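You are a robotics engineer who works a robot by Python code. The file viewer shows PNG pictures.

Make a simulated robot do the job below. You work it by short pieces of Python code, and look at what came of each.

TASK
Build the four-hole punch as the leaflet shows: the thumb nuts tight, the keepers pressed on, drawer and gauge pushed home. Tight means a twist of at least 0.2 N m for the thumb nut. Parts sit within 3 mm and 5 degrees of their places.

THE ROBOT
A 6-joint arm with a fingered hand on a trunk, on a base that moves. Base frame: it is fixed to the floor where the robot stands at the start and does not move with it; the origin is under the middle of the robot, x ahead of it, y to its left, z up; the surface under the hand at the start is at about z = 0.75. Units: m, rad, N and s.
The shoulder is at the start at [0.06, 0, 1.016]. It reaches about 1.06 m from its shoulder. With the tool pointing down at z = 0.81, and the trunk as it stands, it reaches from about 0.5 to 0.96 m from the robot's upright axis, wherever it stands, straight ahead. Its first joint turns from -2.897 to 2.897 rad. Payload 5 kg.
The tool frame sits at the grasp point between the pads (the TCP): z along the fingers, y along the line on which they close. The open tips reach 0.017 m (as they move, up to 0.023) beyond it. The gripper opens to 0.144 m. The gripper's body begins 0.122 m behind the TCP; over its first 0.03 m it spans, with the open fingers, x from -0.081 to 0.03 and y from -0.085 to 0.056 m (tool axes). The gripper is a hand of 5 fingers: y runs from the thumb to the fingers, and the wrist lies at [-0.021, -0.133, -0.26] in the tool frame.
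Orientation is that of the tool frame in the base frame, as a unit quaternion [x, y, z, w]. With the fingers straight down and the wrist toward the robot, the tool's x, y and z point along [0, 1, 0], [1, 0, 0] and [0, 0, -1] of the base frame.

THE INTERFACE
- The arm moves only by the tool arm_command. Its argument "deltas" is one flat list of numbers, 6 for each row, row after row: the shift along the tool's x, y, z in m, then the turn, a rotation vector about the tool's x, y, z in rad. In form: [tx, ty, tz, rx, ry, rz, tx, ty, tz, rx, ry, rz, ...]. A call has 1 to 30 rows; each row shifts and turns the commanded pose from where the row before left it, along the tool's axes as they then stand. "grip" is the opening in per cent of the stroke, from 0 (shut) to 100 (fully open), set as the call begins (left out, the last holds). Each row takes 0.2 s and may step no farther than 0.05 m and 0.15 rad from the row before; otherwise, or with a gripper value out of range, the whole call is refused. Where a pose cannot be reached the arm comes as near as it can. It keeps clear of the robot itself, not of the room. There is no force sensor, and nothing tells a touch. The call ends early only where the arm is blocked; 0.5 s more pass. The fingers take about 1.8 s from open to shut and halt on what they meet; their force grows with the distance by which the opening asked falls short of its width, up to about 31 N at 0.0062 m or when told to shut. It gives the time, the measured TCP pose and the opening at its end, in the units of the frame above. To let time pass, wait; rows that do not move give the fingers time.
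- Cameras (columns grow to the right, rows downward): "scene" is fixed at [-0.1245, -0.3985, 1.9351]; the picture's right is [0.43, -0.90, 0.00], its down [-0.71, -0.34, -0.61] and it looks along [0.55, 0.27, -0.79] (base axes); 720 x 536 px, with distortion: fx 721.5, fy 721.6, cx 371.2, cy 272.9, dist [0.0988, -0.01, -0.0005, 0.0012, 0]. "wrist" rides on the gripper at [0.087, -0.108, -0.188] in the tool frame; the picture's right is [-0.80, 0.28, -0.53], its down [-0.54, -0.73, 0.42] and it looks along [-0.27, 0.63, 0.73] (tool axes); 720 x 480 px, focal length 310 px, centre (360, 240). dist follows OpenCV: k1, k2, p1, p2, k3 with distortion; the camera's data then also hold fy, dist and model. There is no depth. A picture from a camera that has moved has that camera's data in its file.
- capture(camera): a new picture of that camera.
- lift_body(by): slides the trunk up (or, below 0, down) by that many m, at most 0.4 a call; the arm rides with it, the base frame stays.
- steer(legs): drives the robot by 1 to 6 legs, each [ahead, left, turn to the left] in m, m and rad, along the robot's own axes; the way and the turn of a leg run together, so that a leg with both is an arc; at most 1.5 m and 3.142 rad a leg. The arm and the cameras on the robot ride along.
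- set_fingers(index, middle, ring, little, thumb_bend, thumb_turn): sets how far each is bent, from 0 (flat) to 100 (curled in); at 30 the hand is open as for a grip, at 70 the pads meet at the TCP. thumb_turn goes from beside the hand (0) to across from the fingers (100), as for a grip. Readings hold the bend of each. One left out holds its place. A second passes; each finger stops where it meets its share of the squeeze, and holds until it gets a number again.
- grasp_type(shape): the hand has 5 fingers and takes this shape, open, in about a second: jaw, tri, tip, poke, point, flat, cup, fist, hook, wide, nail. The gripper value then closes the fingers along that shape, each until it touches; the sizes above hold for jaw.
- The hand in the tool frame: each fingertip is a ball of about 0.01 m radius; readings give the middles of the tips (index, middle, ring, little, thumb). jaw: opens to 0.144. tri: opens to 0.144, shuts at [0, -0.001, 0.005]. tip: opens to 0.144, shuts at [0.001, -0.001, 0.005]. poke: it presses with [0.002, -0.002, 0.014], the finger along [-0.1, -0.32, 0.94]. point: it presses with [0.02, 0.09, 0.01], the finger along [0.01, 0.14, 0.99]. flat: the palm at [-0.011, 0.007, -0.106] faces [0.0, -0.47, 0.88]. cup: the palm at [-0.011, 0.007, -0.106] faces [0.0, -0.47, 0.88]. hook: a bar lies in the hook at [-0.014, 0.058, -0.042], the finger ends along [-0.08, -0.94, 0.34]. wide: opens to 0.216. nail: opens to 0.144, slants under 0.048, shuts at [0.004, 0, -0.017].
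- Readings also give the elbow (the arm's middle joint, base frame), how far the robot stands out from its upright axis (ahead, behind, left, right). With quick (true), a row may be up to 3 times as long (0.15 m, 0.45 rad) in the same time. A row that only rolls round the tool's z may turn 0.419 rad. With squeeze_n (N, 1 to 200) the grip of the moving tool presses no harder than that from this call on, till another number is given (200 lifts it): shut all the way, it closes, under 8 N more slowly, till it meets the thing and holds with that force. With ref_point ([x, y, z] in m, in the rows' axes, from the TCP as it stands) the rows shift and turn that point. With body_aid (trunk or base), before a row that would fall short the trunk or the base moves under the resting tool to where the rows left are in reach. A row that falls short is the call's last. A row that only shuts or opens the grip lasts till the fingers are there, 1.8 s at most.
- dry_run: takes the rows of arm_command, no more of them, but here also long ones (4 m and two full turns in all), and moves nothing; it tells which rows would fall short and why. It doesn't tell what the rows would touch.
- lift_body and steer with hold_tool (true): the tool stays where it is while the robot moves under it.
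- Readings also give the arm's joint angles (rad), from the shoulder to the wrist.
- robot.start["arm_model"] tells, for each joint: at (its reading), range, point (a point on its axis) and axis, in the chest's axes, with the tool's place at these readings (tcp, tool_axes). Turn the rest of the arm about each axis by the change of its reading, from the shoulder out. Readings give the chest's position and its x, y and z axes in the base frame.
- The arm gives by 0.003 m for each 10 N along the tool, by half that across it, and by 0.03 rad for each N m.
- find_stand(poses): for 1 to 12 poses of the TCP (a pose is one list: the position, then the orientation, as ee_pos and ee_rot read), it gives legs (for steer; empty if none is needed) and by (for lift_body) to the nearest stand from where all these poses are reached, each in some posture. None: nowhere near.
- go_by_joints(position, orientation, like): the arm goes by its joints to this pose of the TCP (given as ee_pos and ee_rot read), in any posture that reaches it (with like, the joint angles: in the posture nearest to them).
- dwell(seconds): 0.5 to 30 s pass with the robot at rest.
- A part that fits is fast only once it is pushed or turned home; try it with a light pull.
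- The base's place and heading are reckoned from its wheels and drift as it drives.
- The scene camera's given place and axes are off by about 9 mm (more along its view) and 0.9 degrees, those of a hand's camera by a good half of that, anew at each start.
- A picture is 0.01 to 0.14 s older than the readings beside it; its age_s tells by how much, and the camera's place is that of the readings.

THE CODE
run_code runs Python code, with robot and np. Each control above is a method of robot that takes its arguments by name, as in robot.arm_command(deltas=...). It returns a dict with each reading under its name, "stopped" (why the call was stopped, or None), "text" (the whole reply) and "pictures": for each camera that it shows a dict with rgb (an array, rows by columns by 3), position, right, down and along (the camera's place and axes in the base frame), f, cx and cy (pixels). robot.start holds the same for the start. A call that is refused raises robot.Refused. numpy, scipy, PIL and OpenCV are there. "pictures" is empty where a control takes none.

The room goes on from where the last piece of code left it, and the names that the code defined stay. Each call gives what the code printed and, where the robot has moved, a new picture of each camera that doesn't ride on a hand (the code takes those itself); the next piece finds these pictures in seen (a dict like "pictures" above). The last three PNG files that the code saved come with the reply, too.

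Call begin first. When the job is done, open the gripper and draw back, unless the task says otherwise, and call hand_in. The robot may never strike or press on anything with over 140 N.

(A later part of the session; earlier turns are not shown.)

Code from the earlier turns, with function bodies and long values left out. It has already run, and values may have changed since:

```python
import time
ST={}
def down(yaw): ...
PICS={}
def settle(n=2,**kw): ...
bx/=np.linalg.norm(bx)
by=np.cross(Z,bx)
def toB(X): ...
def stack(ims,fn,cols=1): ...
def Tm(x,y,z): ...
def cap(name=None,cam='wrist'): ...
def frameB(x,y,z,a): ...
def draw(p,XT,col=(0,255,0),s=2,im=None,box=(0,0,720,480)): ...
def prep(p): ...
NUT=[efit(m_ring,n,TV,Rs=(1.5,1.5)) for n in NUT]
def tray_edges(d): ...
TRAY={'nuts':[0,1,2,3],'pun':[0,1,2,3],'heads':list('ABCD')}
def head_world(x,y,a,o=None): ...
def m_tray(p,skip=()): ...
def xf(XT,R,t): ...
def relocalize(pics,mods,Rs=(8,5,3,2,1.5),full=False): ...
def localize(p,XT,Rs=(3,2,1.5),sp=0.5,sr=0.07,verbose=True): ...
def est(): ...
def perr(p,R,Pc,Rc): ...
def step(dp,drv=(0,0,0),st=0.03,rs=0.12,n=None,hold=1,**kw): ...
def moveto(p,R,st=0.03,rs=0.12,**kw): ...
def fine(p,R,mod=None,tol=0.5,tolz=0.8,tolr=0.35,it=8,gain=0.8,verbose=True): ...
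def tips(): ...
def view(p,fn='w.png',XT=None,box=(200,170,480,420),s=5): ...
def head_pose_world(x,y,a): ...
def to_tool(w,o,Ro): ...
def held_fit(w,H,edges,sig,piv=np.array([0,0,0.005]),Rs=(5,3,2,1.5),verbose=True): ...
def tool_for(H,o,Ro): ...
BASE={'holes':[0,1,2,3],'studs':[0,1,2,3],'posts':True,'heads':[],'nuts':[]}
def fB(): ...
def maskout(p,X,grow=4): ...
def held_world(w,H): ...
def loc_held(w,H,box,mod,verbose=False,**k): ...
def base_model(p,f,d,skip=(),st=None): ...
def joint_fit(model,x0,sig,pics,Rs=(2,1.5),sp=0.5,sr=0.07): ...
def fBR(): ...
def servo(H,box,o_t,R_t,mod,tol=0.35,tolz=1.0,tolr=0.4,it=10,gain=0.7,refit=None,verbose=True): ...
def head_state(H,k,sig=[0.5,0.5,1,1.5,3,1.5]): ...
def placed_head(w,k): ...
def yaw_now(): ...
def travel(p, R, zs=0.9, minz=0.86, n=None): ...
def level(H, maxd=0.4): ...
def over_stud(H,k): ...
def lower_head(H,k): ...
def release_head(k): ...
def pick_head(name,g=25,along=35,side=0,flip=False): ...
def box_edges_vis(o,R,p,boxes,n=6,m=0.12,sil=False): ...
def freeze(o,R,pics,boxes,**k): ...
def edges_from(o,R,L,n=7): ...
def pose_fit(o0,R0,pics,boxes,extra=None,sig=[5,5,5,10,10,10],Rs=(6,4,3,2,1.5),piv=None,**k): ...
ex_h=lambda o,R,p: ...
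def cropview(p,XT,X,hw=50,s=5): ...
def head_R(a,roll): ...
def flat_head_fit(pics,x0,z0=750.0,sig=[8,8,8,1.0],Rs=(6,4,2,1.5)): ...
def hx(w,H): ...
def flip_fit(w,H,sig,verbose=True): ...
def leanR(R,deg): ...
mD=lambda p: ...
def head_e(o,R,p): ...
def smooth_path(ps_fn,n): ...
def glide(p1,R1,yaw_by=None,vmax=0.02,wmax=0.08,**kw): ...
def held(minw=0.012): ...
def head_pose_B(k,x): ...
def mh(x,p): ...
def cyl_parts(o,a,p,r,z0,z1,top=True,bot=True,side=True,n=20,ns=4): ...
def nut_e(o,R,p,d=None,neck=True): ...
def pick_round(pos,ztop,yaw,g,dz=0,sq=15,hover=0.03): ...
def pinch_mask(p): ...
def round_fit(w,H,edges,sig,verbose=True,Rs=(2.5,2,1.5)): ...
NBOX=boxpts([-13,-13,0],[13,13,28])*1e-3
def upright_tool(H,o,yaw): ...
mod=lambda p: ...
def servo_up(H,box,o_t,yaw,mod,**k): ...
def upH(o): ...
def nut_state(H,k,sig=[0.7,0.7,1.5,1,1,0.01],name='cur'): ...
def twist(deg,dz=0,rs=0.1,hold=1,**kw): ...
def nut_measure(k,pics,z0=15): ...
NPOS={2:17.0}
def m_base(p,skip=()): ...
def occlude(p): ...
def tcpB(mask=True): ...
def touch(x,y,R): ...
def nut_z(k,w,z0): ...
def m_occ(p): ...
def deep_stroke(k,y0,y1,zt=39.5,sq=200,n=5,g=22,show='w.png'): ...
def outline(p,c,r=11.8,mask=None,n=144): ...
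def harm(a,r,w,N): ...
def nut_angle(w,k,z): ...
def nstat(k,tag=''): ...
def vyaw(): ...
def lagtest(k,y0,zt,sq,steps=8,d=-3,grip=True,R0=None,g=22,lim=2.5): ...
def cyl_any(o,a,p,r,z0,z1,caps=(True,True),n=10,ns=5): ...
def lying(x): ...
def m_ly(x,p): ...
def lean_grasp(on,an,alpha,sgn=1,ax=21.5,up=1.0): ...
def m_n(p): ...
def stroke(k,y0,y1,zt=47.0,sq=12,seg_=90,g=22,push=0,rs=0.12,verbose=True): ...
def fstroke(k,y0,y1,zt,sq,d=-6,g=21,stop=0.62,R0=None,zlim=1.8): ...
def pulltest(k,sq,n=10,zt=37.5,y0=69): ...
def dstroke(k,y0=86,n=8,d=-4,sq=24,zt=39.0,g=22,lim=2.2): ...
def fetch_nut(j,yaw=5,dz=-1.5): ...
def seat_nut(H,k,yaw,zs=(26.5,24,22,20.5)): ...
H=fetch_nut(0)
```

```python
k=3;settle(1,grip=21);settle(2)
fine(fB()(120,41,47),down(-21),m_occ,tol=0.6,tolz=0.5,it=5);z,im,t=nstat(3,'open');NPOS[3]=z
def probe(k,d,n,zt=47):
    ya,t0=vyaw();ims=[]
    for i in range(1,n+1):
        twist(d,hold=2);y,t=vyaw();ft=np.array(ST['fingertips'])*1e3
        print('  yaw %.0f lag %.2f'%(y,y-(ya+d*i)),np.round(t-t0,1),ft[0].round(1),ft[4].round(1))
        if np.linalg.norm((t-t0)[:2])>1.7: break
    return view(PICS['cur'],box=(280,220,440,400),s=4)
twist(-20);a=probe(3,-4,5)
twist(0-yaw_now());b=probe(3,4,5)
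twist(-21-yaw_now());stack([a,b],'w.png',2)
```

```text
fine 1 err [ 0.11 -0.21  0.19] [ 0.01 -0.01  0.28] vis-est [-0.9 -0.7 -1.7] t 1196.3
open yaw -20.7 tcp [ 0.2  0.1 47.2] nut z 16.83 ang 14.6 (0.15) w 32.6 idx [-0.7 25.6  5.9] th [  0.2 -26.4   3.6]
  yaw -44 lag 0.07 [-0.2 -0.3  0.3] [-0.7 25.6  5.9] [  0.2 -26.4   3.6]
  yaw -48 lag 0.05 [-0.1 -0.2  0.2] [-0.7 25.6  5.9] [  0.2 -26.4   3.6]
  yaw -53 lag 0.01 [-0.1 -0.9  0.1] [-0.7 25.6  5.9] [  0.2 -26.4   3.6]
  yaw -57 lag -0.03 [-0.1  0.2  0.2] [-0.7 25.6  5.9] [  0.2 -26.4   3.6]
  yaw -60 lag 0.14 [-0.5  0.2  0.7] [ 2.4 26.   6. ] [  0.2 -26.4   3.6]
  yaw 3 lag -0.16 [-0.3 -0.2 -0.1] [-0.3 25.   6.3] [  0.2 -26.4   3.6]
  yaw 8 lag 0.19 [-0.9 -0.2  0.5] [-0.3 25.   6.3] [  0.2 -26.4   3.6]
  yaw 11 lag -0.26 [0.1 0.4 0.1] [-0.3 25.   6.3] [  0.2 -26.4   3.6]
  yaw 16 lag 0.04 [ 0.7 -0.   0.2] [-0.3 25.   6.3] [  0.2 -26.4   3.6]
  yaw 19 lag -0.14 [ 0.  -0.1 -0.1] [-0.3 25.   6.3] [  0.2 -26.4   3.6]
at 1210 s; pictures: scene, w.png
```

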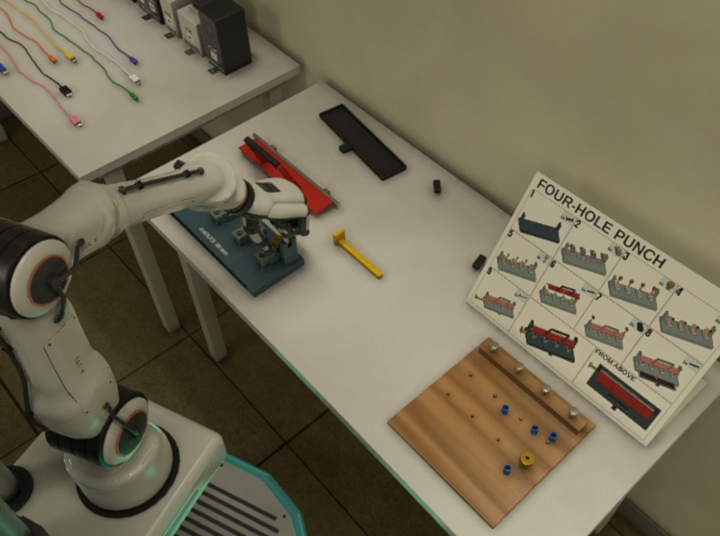

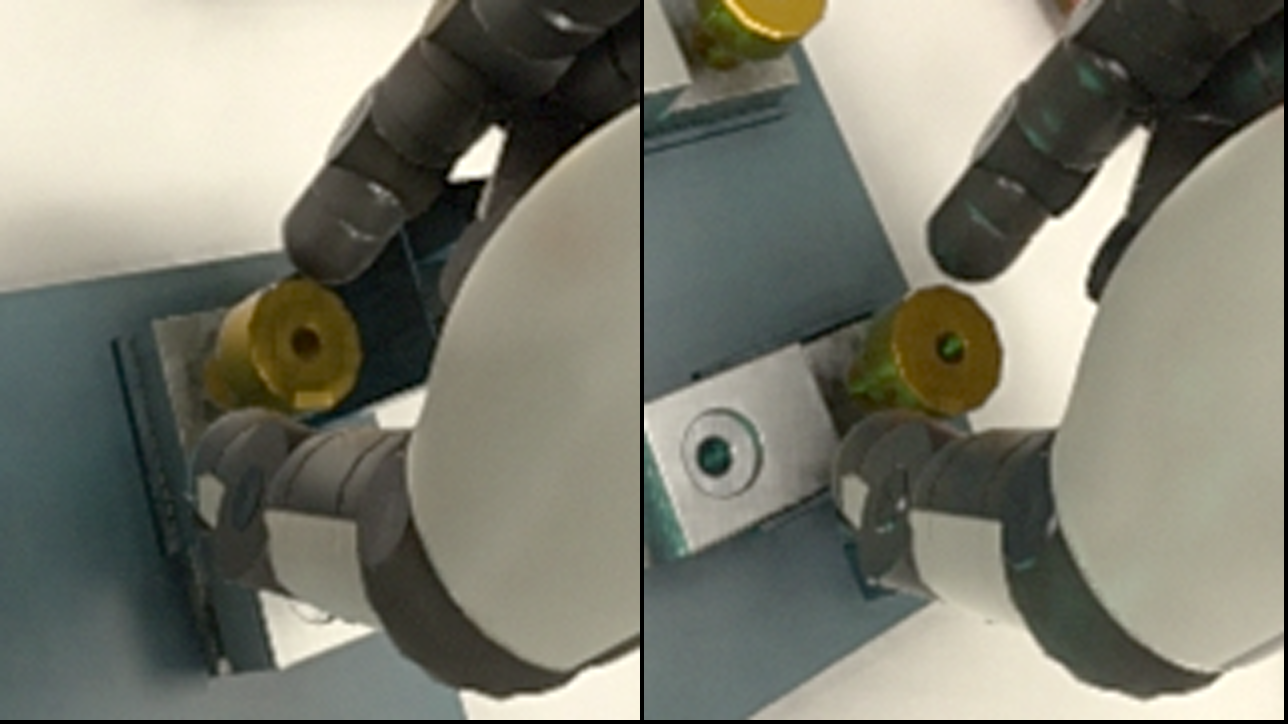

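```python
def qstroke(k,y0,y1,zt=46.8,sq=10,g=21,push=0):
    xk=-120+80*k;c=fB()(xk,41,zt);settle(1,grip=g)
    dy=y0-yaw_now()
    if abs(dy)>1: twist(dy,dz=0.5,rs=0.13,hold=0)
    fine(c,down(y0),m_occ,tol=0.7,tolz=0.5,tolr=0.7,it=5,verbose=False)
    w=PICS['cur'];z,_=nut_z(k,w,NPOS[k]);NPOS[k]=z
    settle(1,grip=0,squeeze_n=sq)
    if push: twist(0,dz=-push)
    twist(y1-y0,rs=0.11);t=tcpB()-[xk,41,zt];ft=np.array(ST['fingertips'])*1e3
    print('z %.2f'%z,np.round(t,1),'w %.1f'%(ST['gripper_width']*1e3),end=' | ')
    return not(np.linalg.norm(t[:2])>2.8 or t[2]>2.2 or abs(ft[4,0])>4 or ST['gripper_width']<0.012)
t0=time.time()
for i in range(12):
    if not qstroke(3,16,-54,push=0.6 if i==0 else 0): print('resist');break
    if NPOS[3]<13.8: break
print(time.time()-t0)
```

```text
z 16.84 [ 0.2 -0.3 -0.5] w 17.7 | z 16.70 [-0.3  1.1 -0.3] w 19.0 | z 16.47 [ 0.2 -0.4  0.6] w 19.8 | z 16.16 [0.5 0.5 0.3] w 18.8 | z 16.26 [-0.  -0.5  0.3] w 23.4 | z 16.00 [-0.7 -1.   0.1] w 20.8 | z 15.79 [-0.7 -0.1 -0.6] w 20.4 | z 15.57 [ 0.4  0.1 -0.6] w 21.6 | z 15.55 [-0.1 -0.  -0.3] w 21.4 | z 15.24 [ 0.8 -0.3 -0.9] w 20.4 | z 15.01 [ 0.  -0.1 -0.2] w 20.8 | z 14.76 [-0.2 -0.3  0.7] w 16.0 | 151.83841109275818
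at 1323 s; pictures: scene
```

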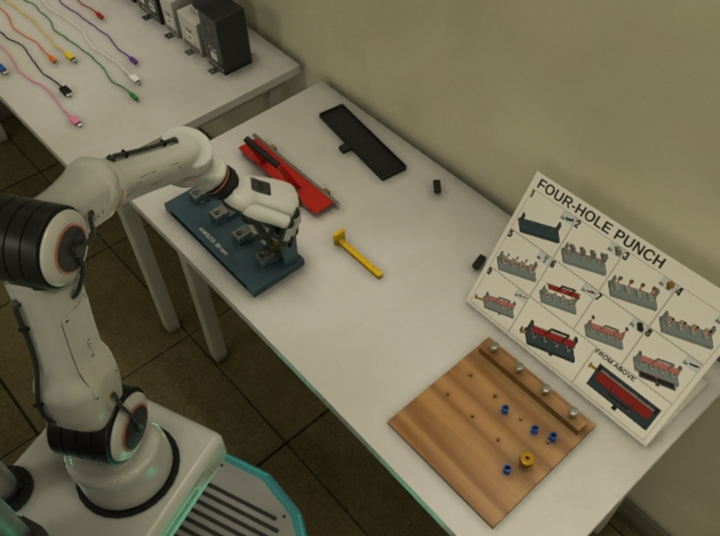

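```python
for i in range(10):
    if not qstroke(3,16,-54,zt=46.4): print('resist');break
    if NPOS[3]<13.5: break
print()
for i in range(6):
    if fstroke(3,12,-51,46.0,15,d=-7,stop=0.8): break
```

```text
z 14.72 [-0.8  0.1  0.7] w 18.2 | z 14.42 [-0.3  0.4 -0.3] w 20.8 | z 14.33 [-0.1 -0.2 -0.4] w 18.1 | z 14.22 [-0.4 -0.7 -0.4] w 19.5 | z 13.98 [ 0.2 -0.1  0. ] w 22.3 | z 13.74 [ 0.1 -0.2 -0.2] w 18.2 | z 13.54 [ 0.3  0.1 -0. ] w 20.4 | z 13.27 [-0.2 -0.4 -0.4] w 18.0 | 
open yaw 12.0 tcp [ 0.2  0.3 45.7] nut z 13.17 ang 20.5 (0.13) w 31.7 idx [-0.1 26.1  6.7] th [ -0.2 -26.1   4. ]
open yaw -50.7 tcp [ 1.6 -0.2 46.1] nut z 13.33 ang 14.8 (0.11) w 30.1 idx [-0.7 25.4  5.6] th [ -0.2 -27.2   3.9]
   lags 0.01 -0.01 -0.04 -0.07 -0.02 0.12 0.23 0.35 0.45 0.36 | open 0.34 | dz -0.3 -0.4 -0.1 -0.9 -0.5 -0.6 -0.7 -0.5 -0.2 -0.3 | turned -63 nut -5.7 (mod 30) None
open yaw 12.0 tcp [-0.2  0.3 45.9] nut z 12.86 ang 14.7 (0.13) w 30.1 idx [-0.7 25.4  5.6] th [ -0.2 -27.2   3.9]
open yaw -50.9 tcp [-0.2 -0.4 46. ] nut z 13.04 ang 14.7 (0.09) w 29.0 idx [ 0.6 24.3  5.9] th [  0.  -26.    3.8]
   lags -0.05 -0.24 -0.14 -0.11 0.12 -0.20 0.11 0.02 0.21 0.25 | open 0.08 | dz -0.3 -0.1 -0.3 -0.2 -0.1 -0.2 -0.7 -0.6 0.1 0.2 | turned -63 nut 0.0 (mod 30) None
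open yaw 12.1 tcp [ 0.2  0.2 45.7] nut z 12.52 ang 16.6 (0.13) w 28.9 idx [ 0.6 24.3  5.9] th [  0.  -26.    3.8]
open yaw -51.0 tcp [-0.6 -0.5 47. ] nut z 12.97 ang 7.5 (0.17) w 32.4 idx [-0.3 26.3  5.9] th [  0.2 -26.3   4.3]
   lags -0.06 -0.18 -0.36 -0.35 -0.04 -0.04 0.12 -0.10 0.33 0.20 | open -0.16 | dz -0.3 -0.2 -0.3 -0.3 -0.1 0.1 -0.2 -0.2 0.6 0.8 | turned -63 nut -9.1 (mod 30) None
open yaw 11.7 tcp [-0.2  0.1 45.9] nut z 12.61 ang 8.6 (0.13) w 32.0 idx [-0.3 26.3  5.9] th [  0.2 -26.3   4.3]
open yaw -50.9 tcp [-1.1 -0.1 46.4] nut z 13.07 ang 2.6 (0.14) w 30.0 idx [ 1.1 24.7  6.2] th [  1.2 -27.4   4.3]
   lags -0.15 0.28 -0.02 0.50 0.50 0.54 0.70 0.66 0.47 0.76 | open 0.34 | dz -0.2 0.1 0.1 0.2 0.1 0.5 0.4 0.7 1.1 1.3 | turned -63 nut -5.9 (mod 30) None
open yaw 11.9 tcp [ 0.2 -0.3 46.1] nut z 12.54 ang 2.7 (0.14) w 30.0 idx [ 1.1 24.7  6.2] th [  1.2 -27.4   4.3]
open yaw -29.7 tcp [-0.3 -0.3 45.8] nut z 12.64 ang 13.2 (0.13) w 30.0 idx [ 0.1 26.   6.6] th [ -0.3 -27.4   5.6]
   lags -0.03 0.06 0.36 0.62 0.69 0.75 0.87 | open 0.36 | dz -0.2 -0.2 -0.2 -0.1 -0.4 -0.2 -0.5 | turned -42 nut 10.4 (mod 30) lag
at 1483 s; pictures: scene, w.png
```

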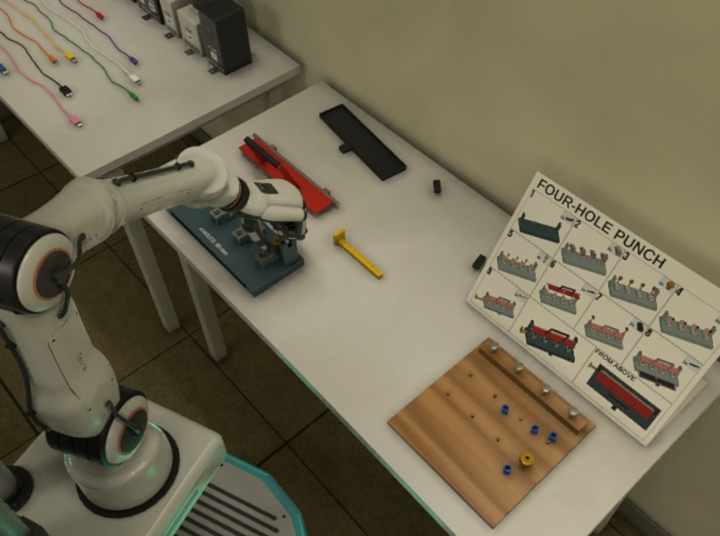

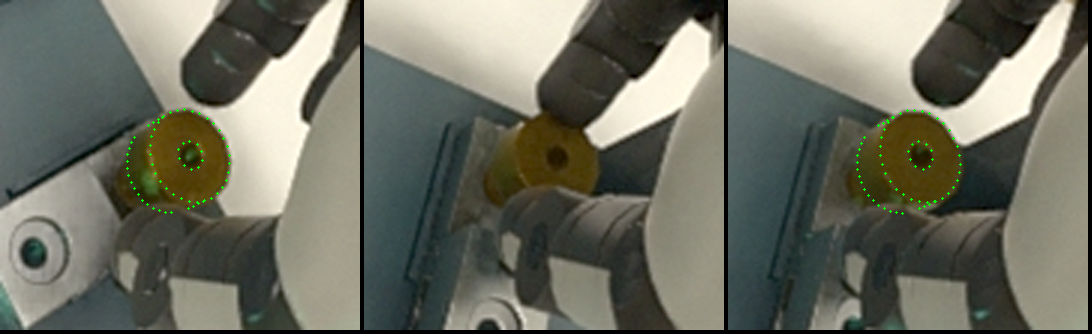

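```python
import inspect
z,im,t=nstat(3,'now');view(PICS['cur'],'a.png');stack([im],'w.png',1)
```

```text
now yaw -29.7 tcp [-0.3 -0.3 45.8] nut z 12.52 ang 13.0 (0.13) w 30.0 idx [ 0.1 26.   6.6] th [ -0.3 -27.4   5.6]
at 1483 s; pictures: a.png, w.png
```

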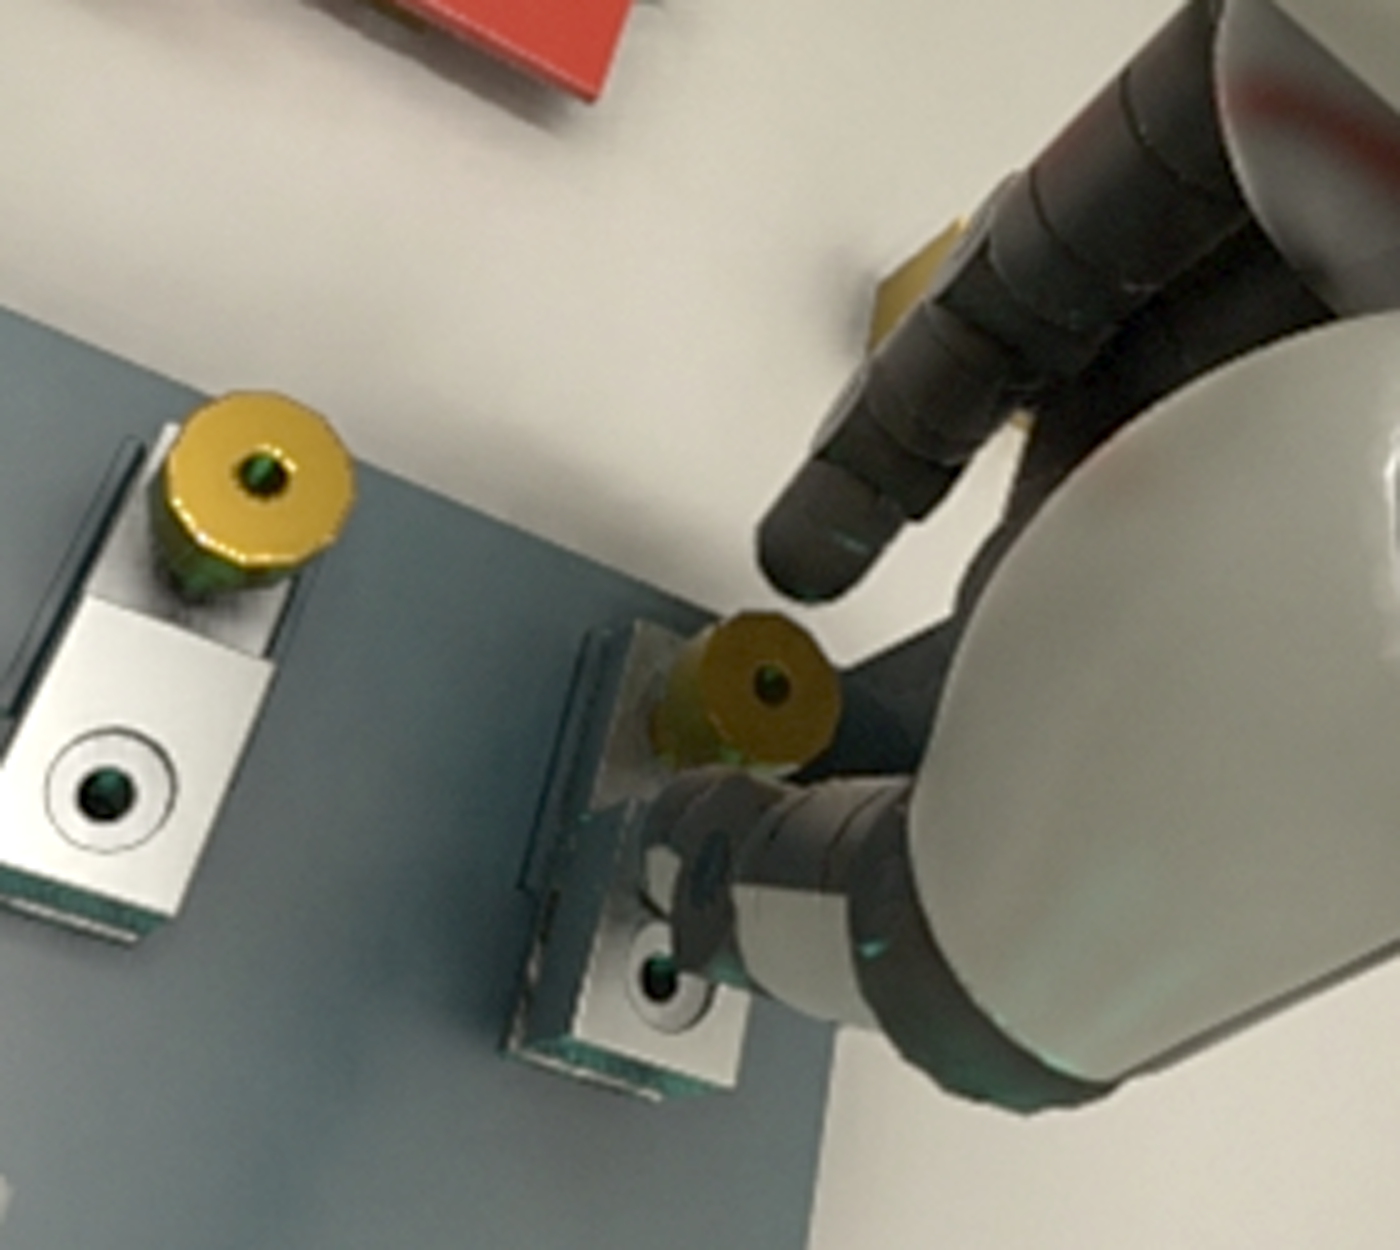

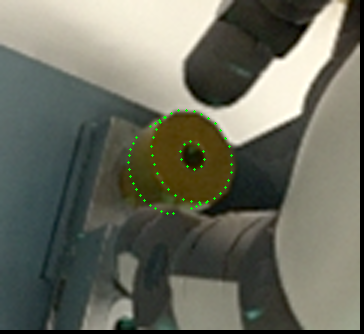

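```python
def gstroke(k,y0,n,zt,sq,d=-3,g=21,lim=2.0,zlim=1.8):
    xk=-120+80*k;c=fB()(xk,41,zt);settle(1,grip=g)
    dy=y0-((yaw_now()+210)%360-210)
    if abs(dy)>1:
        t=tcpB();twist(0,dz=max(47.5-t[2],0),hold=0);twist(dy,rs=0.15,hold=0)
    fine(c,down(y0),m_occ,tol=0.4,tolz=0.3,tolr=0.5,it=8,verbose=False)
    z,im,t=nstat(k,'open');NPOS[k]=z;ya=PICS['cur']['yaw'];a0=PICS['cur']['ang']
    settle(1,grip=0,squeeze_n=sq);settle(1);why=None;ims=[im]
    for i in range(n+1):
        if i: twist(d,hold=2)
        y,t=vyaw();t=t-[xk,41,zt];lag=y-(ya+d*i);ft=np.array(ST['fingertips'])*1e3;w=PICS['cur']
        tt=w['Rt'].T@(bx*t[0]+by*t[1]);print('   %d lag %.2f off %.1f %.1f %.1f ang %.0f idx %.1f th %.1f w %.1f'%(d*i,lag,tt[0],tt[1],t[2],nut_angle(w,k,z)[0],ft[0,0],ft[4,0],ST['gripper_width']*1e3))
        ims.append(view(w,box=(290,255,410,365),s=3))
        if np.linalg.norm(t[:2])>lim or t[2]>zlim or ST['gripper_width']<0.010: why='slide';break
    settle(1,grip=g);settle(1);z,im,t=nstat(k,'open');ims.append(im)
    print('   open lag %.2f'%(PICS['cur']['yaw']-(ya+d*i)),'| turned',d*i,'nut %.1f (mod 30)'%((PICS['cur']['ang']-a0+15)%30-15),why);stack(ims,'w.png',4)
    return why
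gstroke(3,-10,6,45.6,22)
```

```text
open yaw -10.0 tcp [ 0.4 -0.3 45.7] nut z 12.50 ang 15.2 (0.11) w 29.8 idx [ 1.  25.3  5.8] th [ -0.3 -27.4   5.6]
   0 lag -0.04 off -0.1 -0.4 -0.2 ang 11 idx 1.0 th 0.3 w 18.7
   -3 lag 0.04 off 0.5 -0.6 0.6 ang 10 idx 1.0 th -1.5 w 18.6
   -6 lag 0.11 off 0.7 -0.3 -0.1 ang 13 idx 1.0 th -2.7 w 18.2
   -9 lag 0.30 off 0.8 -0.5 -0.0 ang 13 idx 1.0 th -2.3 w 17.5
   -12 lag 0.34 off 0.7 -0.4 0.0 ang 12 idx 1.0 th -2.3 w 17.4
   -15 lag 0.34 off 0.4 -0.4 -0.0 ang 9 idx 1.0 th -2.3 w 17.4
   -18 lag 0.53 off 0.4 -0.4 0.0 ang 10 idx 1.0 th -2.3 w 17.2
open yaw -28.1 tcp [-0.7 -0.3 45.4] nut z 12.55 ang 12.8 (0.19) w 30.3 idx [ 0.  25.4  5.7] th [ -0.3 -26.9   3.2]
   open lag -0.08 | turned -18 nut -2.4 (mod 30) None
at 1494 s; pictures: scene, w.png
```

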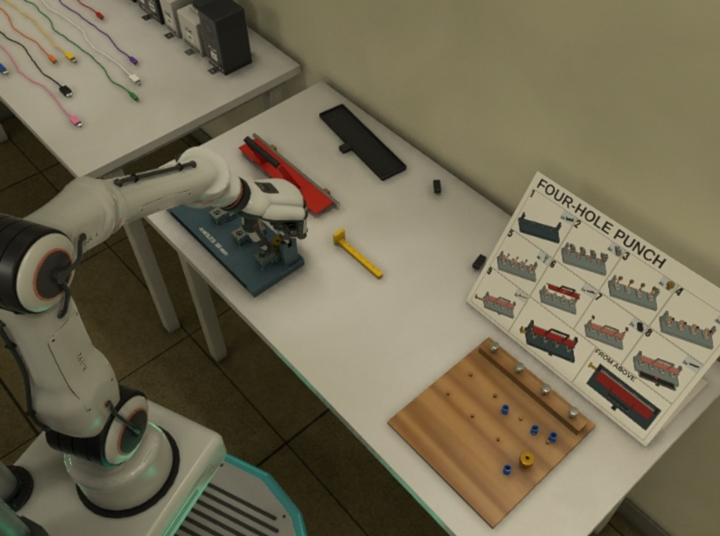

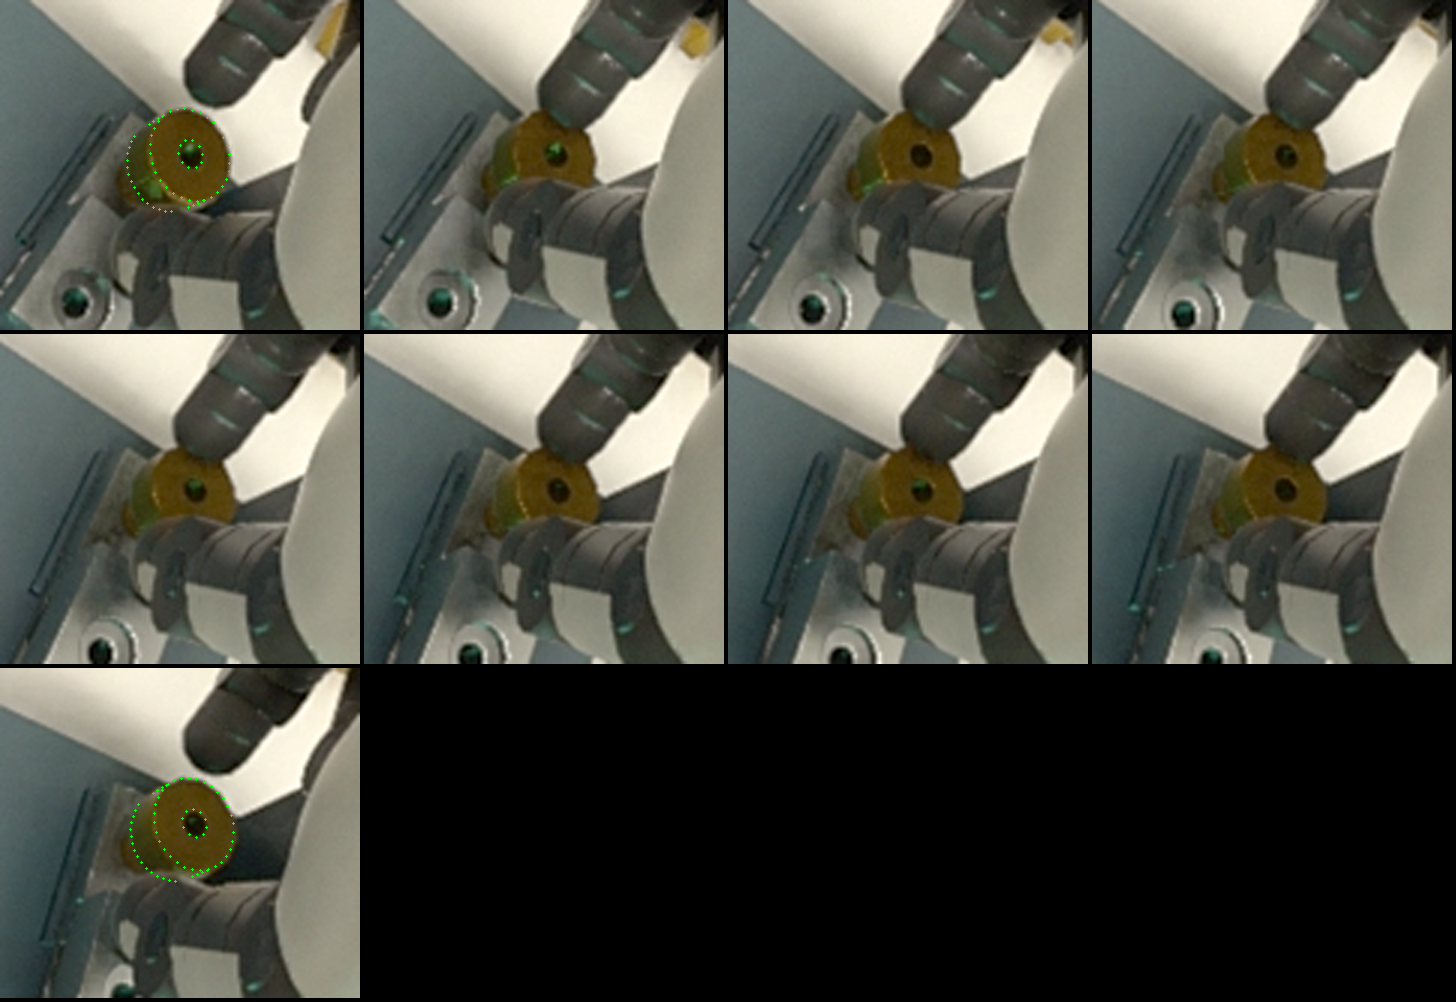

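```python
gstroke(3,-10,8,45.5,31)
```

```text
open yaw -10.0 tcp [ 0.1 -0.1 45.6] nut z 12.57 ang 13.3 (0.12) w 30.2 idx [ 0.  25.4  5.7] th [ -0.3 -26.9   3.2]
   0 lag -0.09 off -0.6 0.1 -0.3 ang 11 idx 2.2 th -0.9 w 16.9
   -3 lag -0.14 off 0.0 -0.0 -0.2 ang 11 idx 2.2 th -1.5 w 16.5
   -6 lag -0.10 off 0.2 0.0 -0.4 ang 11 idx 2.2 th -2.1 w 16.4
   -9 lag 0.07 off 0.2 -0.2 -0.5 ang 12 idx 2.2 th -2.3 w 16.5
   -12 lag 0.08 off 0.2 -0.4 -0.4 ang 11 idx 2.2 th -3.6 w 16.0
   -15 lag 0.55 off 0.3 -0.3 -0.5 ang 11 idx 2.2 th -3.6 w 15.9
   -18 lag 0.52 off 0.0 -0.4 -0.7 ang 10 idx 2.7 th -3.6 w 16.0
   -21 lag 0.68 off -0.5 -0.1 -0.4 ang 9 idx 3.7 th -2.3 w 16.0
   -24 lag 0.43 off -0.8 -0.1 -0.2 ang 3 idx 3.7 th -0.5 w 15.9
open yaw -34.2 tcp [ 0.2 -0.1 45. ] nut z 12.56 ang 3.3 (0.09) w 30.7 idx [-0.5 25.1  5.3] th [  0.3 -26.6   4.1]
   open lag -0.25 | turned -24 nut -10.1 (mod 30) None
at 1508 s; pictures: scene, w.png
```

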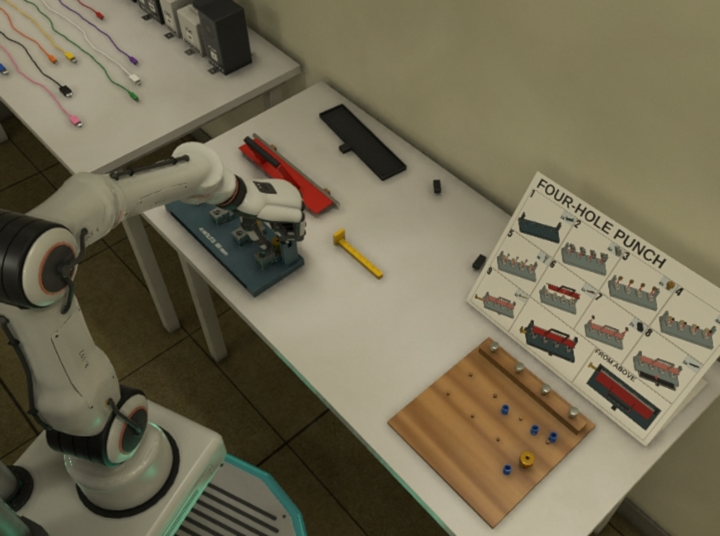

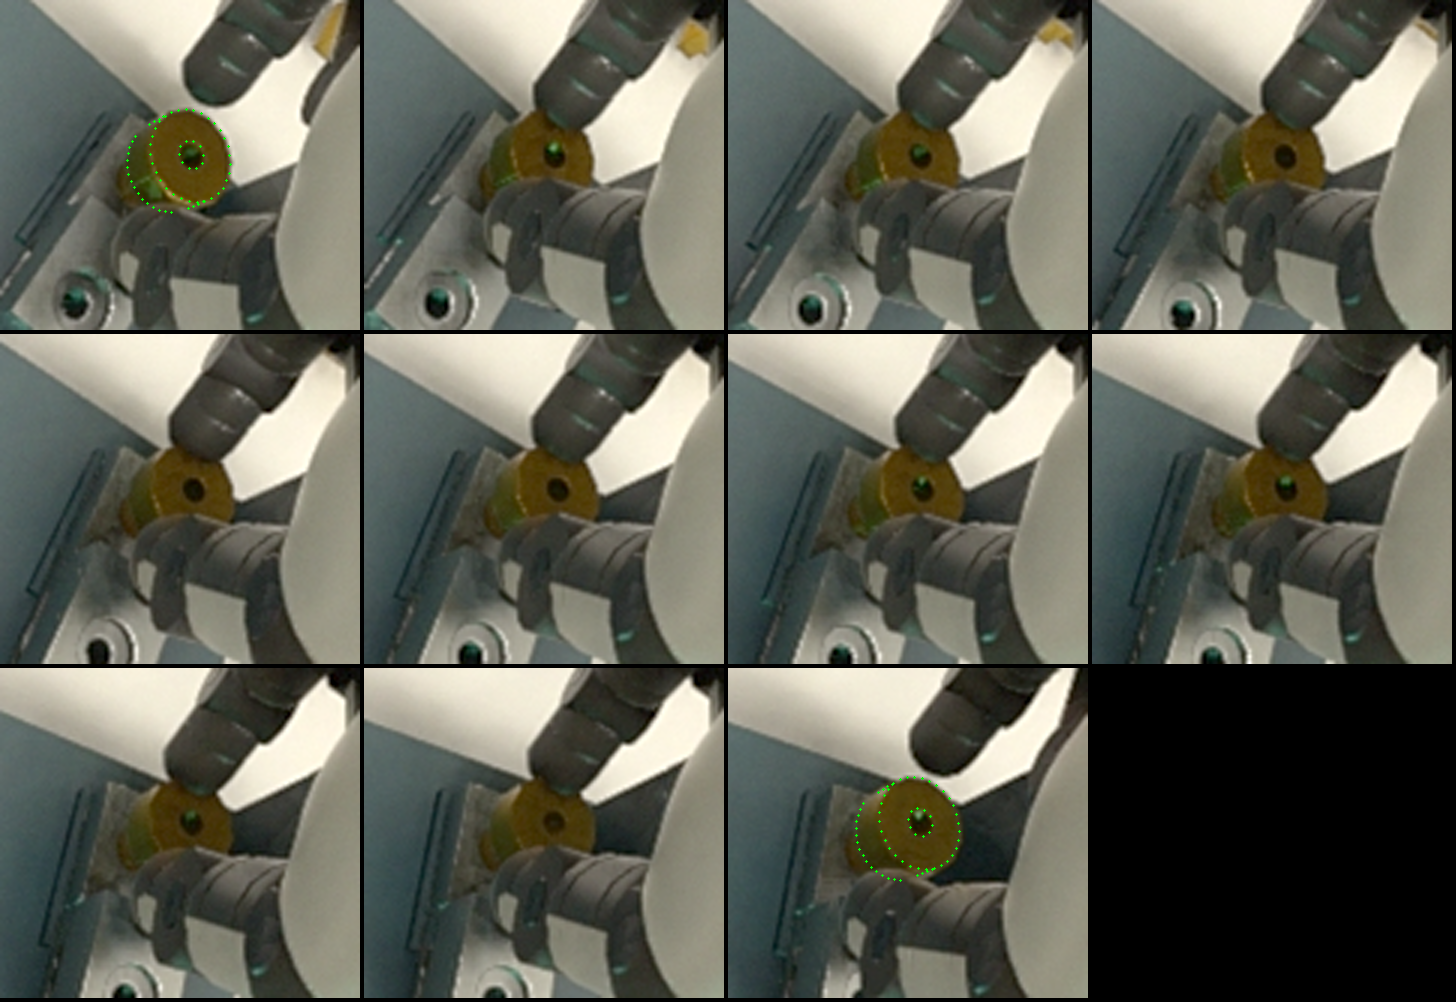

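```python
gstroke(3,-6,10,45.5,31)
```

```text
open yaw -6.0 tcp [ 0.3  0.6 46. ] nut z 12.65 ang 4.1 (0.12) w 27.5 idx [-0.5 25.1  5.3] th [ -0.6 -25.6   4.5]
   0 lag -0.18 off -0.8 -0.2 -0.2 ang 7 idx 0.9 th 0.3 w 15.3
   -3 lag 0.07 off -0.4 -0.3 0.1 ang 5 idx 0.9 th 0.1 w 15.2
   -6 lag -0.15 off -0.1 -0.2 -0.0 ang 5 idx 0.9 th -1.1 w 14.9
   -9 lag 0.17 off -0.0 -0.4 0.1 ang 2 idx 2.1 th -2.8 w 14.7
   -12 lag 0.27 off 0.2 -0.6 0.1 ang 2 idx 2.1 th -1.8 w 14.7
   -15 lag 0.53 off 0.1 -0.5 0.0 ang 3 idx 1.0 th -2.8 w 14.7
   -18 lag 0.42 off 0.4 -0.4 0.3 ang 3 idx 1.0 th -2.0 w 14.6
   -21 lag 0.79 off 0.5 -0.4 0.3 ang 5 idx 1.0 th -3.4 w 14.6
   -24 lag 0.87 off 0.2 0.1 0.0 ang 7 idx 1.1 th -3.5 w 14.2
   -27 lag 0.77 off 0.2 -0.1 0.2 ang 9 idx 0.6 th -3.1 w 14.1
   -30 lag 1.05 off 0.1 -0.2 0.3 ang 27 idx 0.6 th -1.7 w 14.1
open yaw -35.7 tcp [-0.  -0.  44.9] nut z 12.55 ang 28.6 (0.15) w 29.5 idx [ 0.  25.7  5.4] th [  1.3 -27.6   3.9]
   open lag 0.32 | turned -30 nut -5.5 (mod 30) None
at 1526 s; pictures: scene, w.png
```

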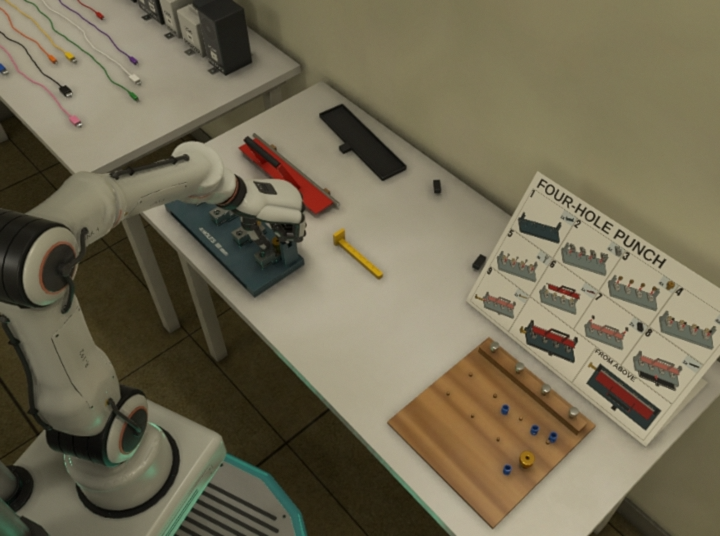

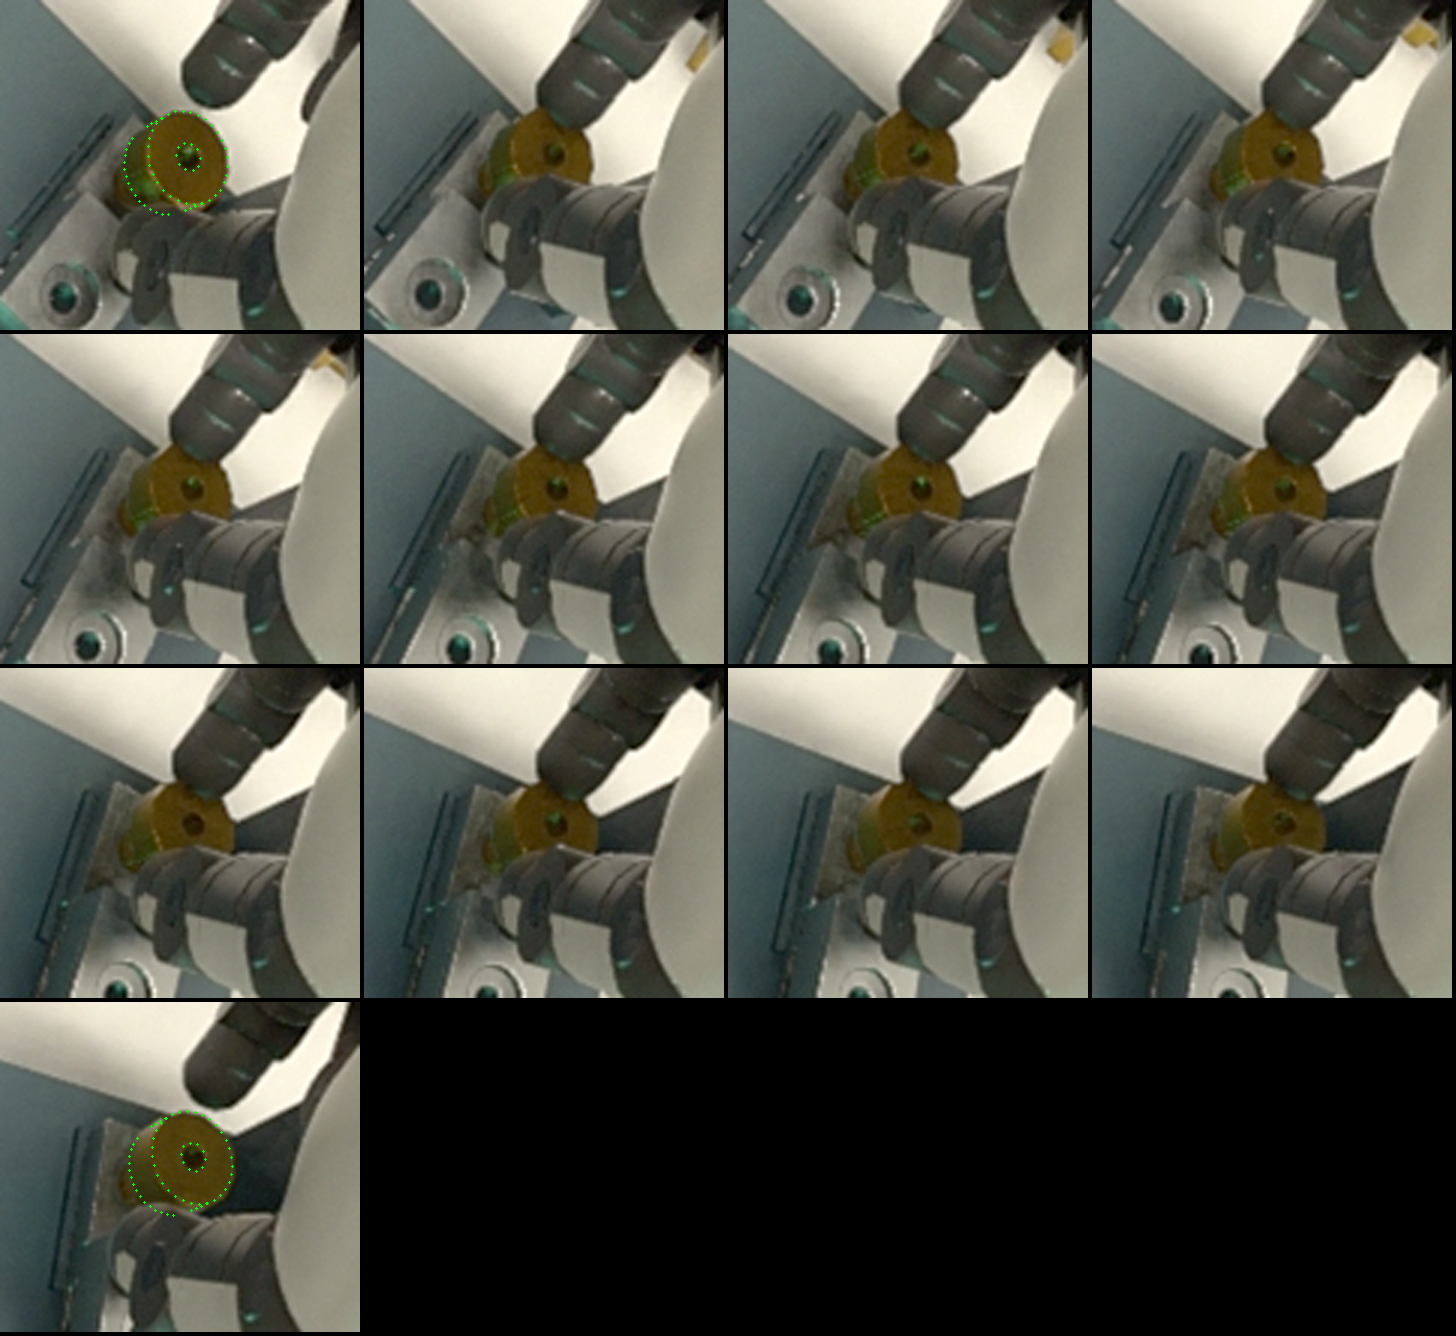

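```python
step([0,0,0.07],st=0.02);print(est()[0])
H=fetch_nut(3,yaw=30)
```

```text
[0.6752 0.2    0.8895]
travel n 17 ikerr 0.0000 dq 0.37 minq5 0.61 leaf 0.142 [-1.8 -0.8  0.6]
fine 1 err [-0.05 -0.49 -0.73] [-0.03 -0.19  0.23] vis-est [-0.9  0.1 -1.1] t 1534.3
fine 2 err [-0.18 -0.19 -0.18] [-0.03  0.15  0.07] vis-est [-1.1  0.4 -1.2] t 1536.5
before [ 0.0526  0.3229 26.3201] [-0.1842  0.6261 26.3117] after [ 0.0078  0.3567 26.3123] 0.0164 [[0.6, 19.5, 6.3], [-12.3, -3.0, -83.2], [0.4, -20.3, 3.2]]
at 1540 s; pictures: scene, a.png
```

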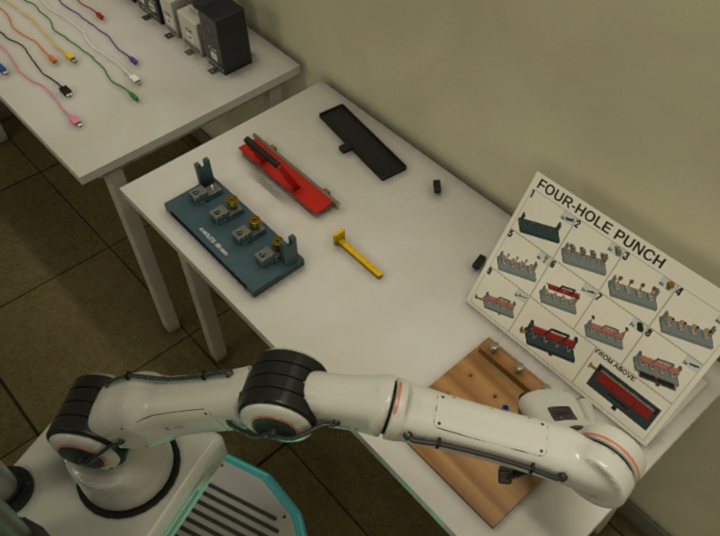

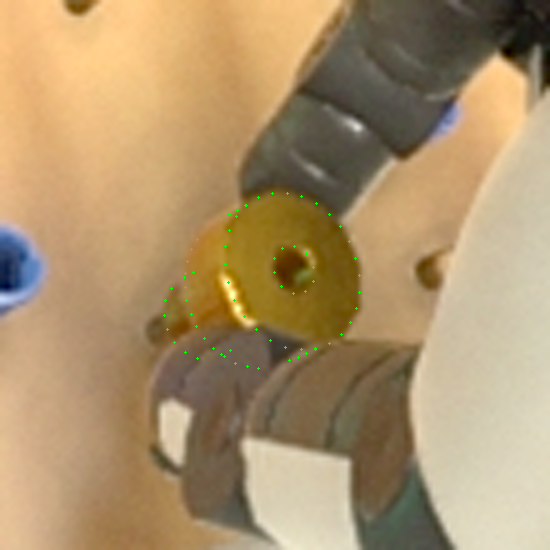

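```python
ok=seat_nut(H,0,-21);print(ok);view(PICS['cur'],'a.png')
```

```text
[-0.1   0.23 -0.01  0.02 -0.06  0.  ] sd [0.1  0.13 0.1  0.2  0.19 0.01] n 45 med 0.35
servo 1 err B [ 0.06 -0.18 -0.61] [-0.05 -0.08  0.11] t 1559.8
hand [ 0.4  1.  26.4] nut [ 0.4  0.6 27. ] inhand [ 0.  -0.4 -0.6] tilt [-0.1  0.5] yaw -20.8 0.0169
hand [ 0.3  0.4 24.2] nut [ 0.3 -0.2 24.8] inhand [-0.  -0.5 -0.7] tilt [0.2 0.6] yaw -20.8 0.0169
hand [ 0.5 -0.2 21.9] nut [ 0.1 -0.6 22.8] inhand [ 0.4 -0.4 -0.8] tilt [-0.4 -0.1] yaw -20.8 0.0169
hand [-0.  -0.3 20.7] nut [-0.3 -0.7 21.5] inhand [ 0.3 -0.4 -0.8] tilt [-0.5 -0. ] yaw -20.8 0.0169
True
at 1562 s; pictures: scene, w.png, a.png
```

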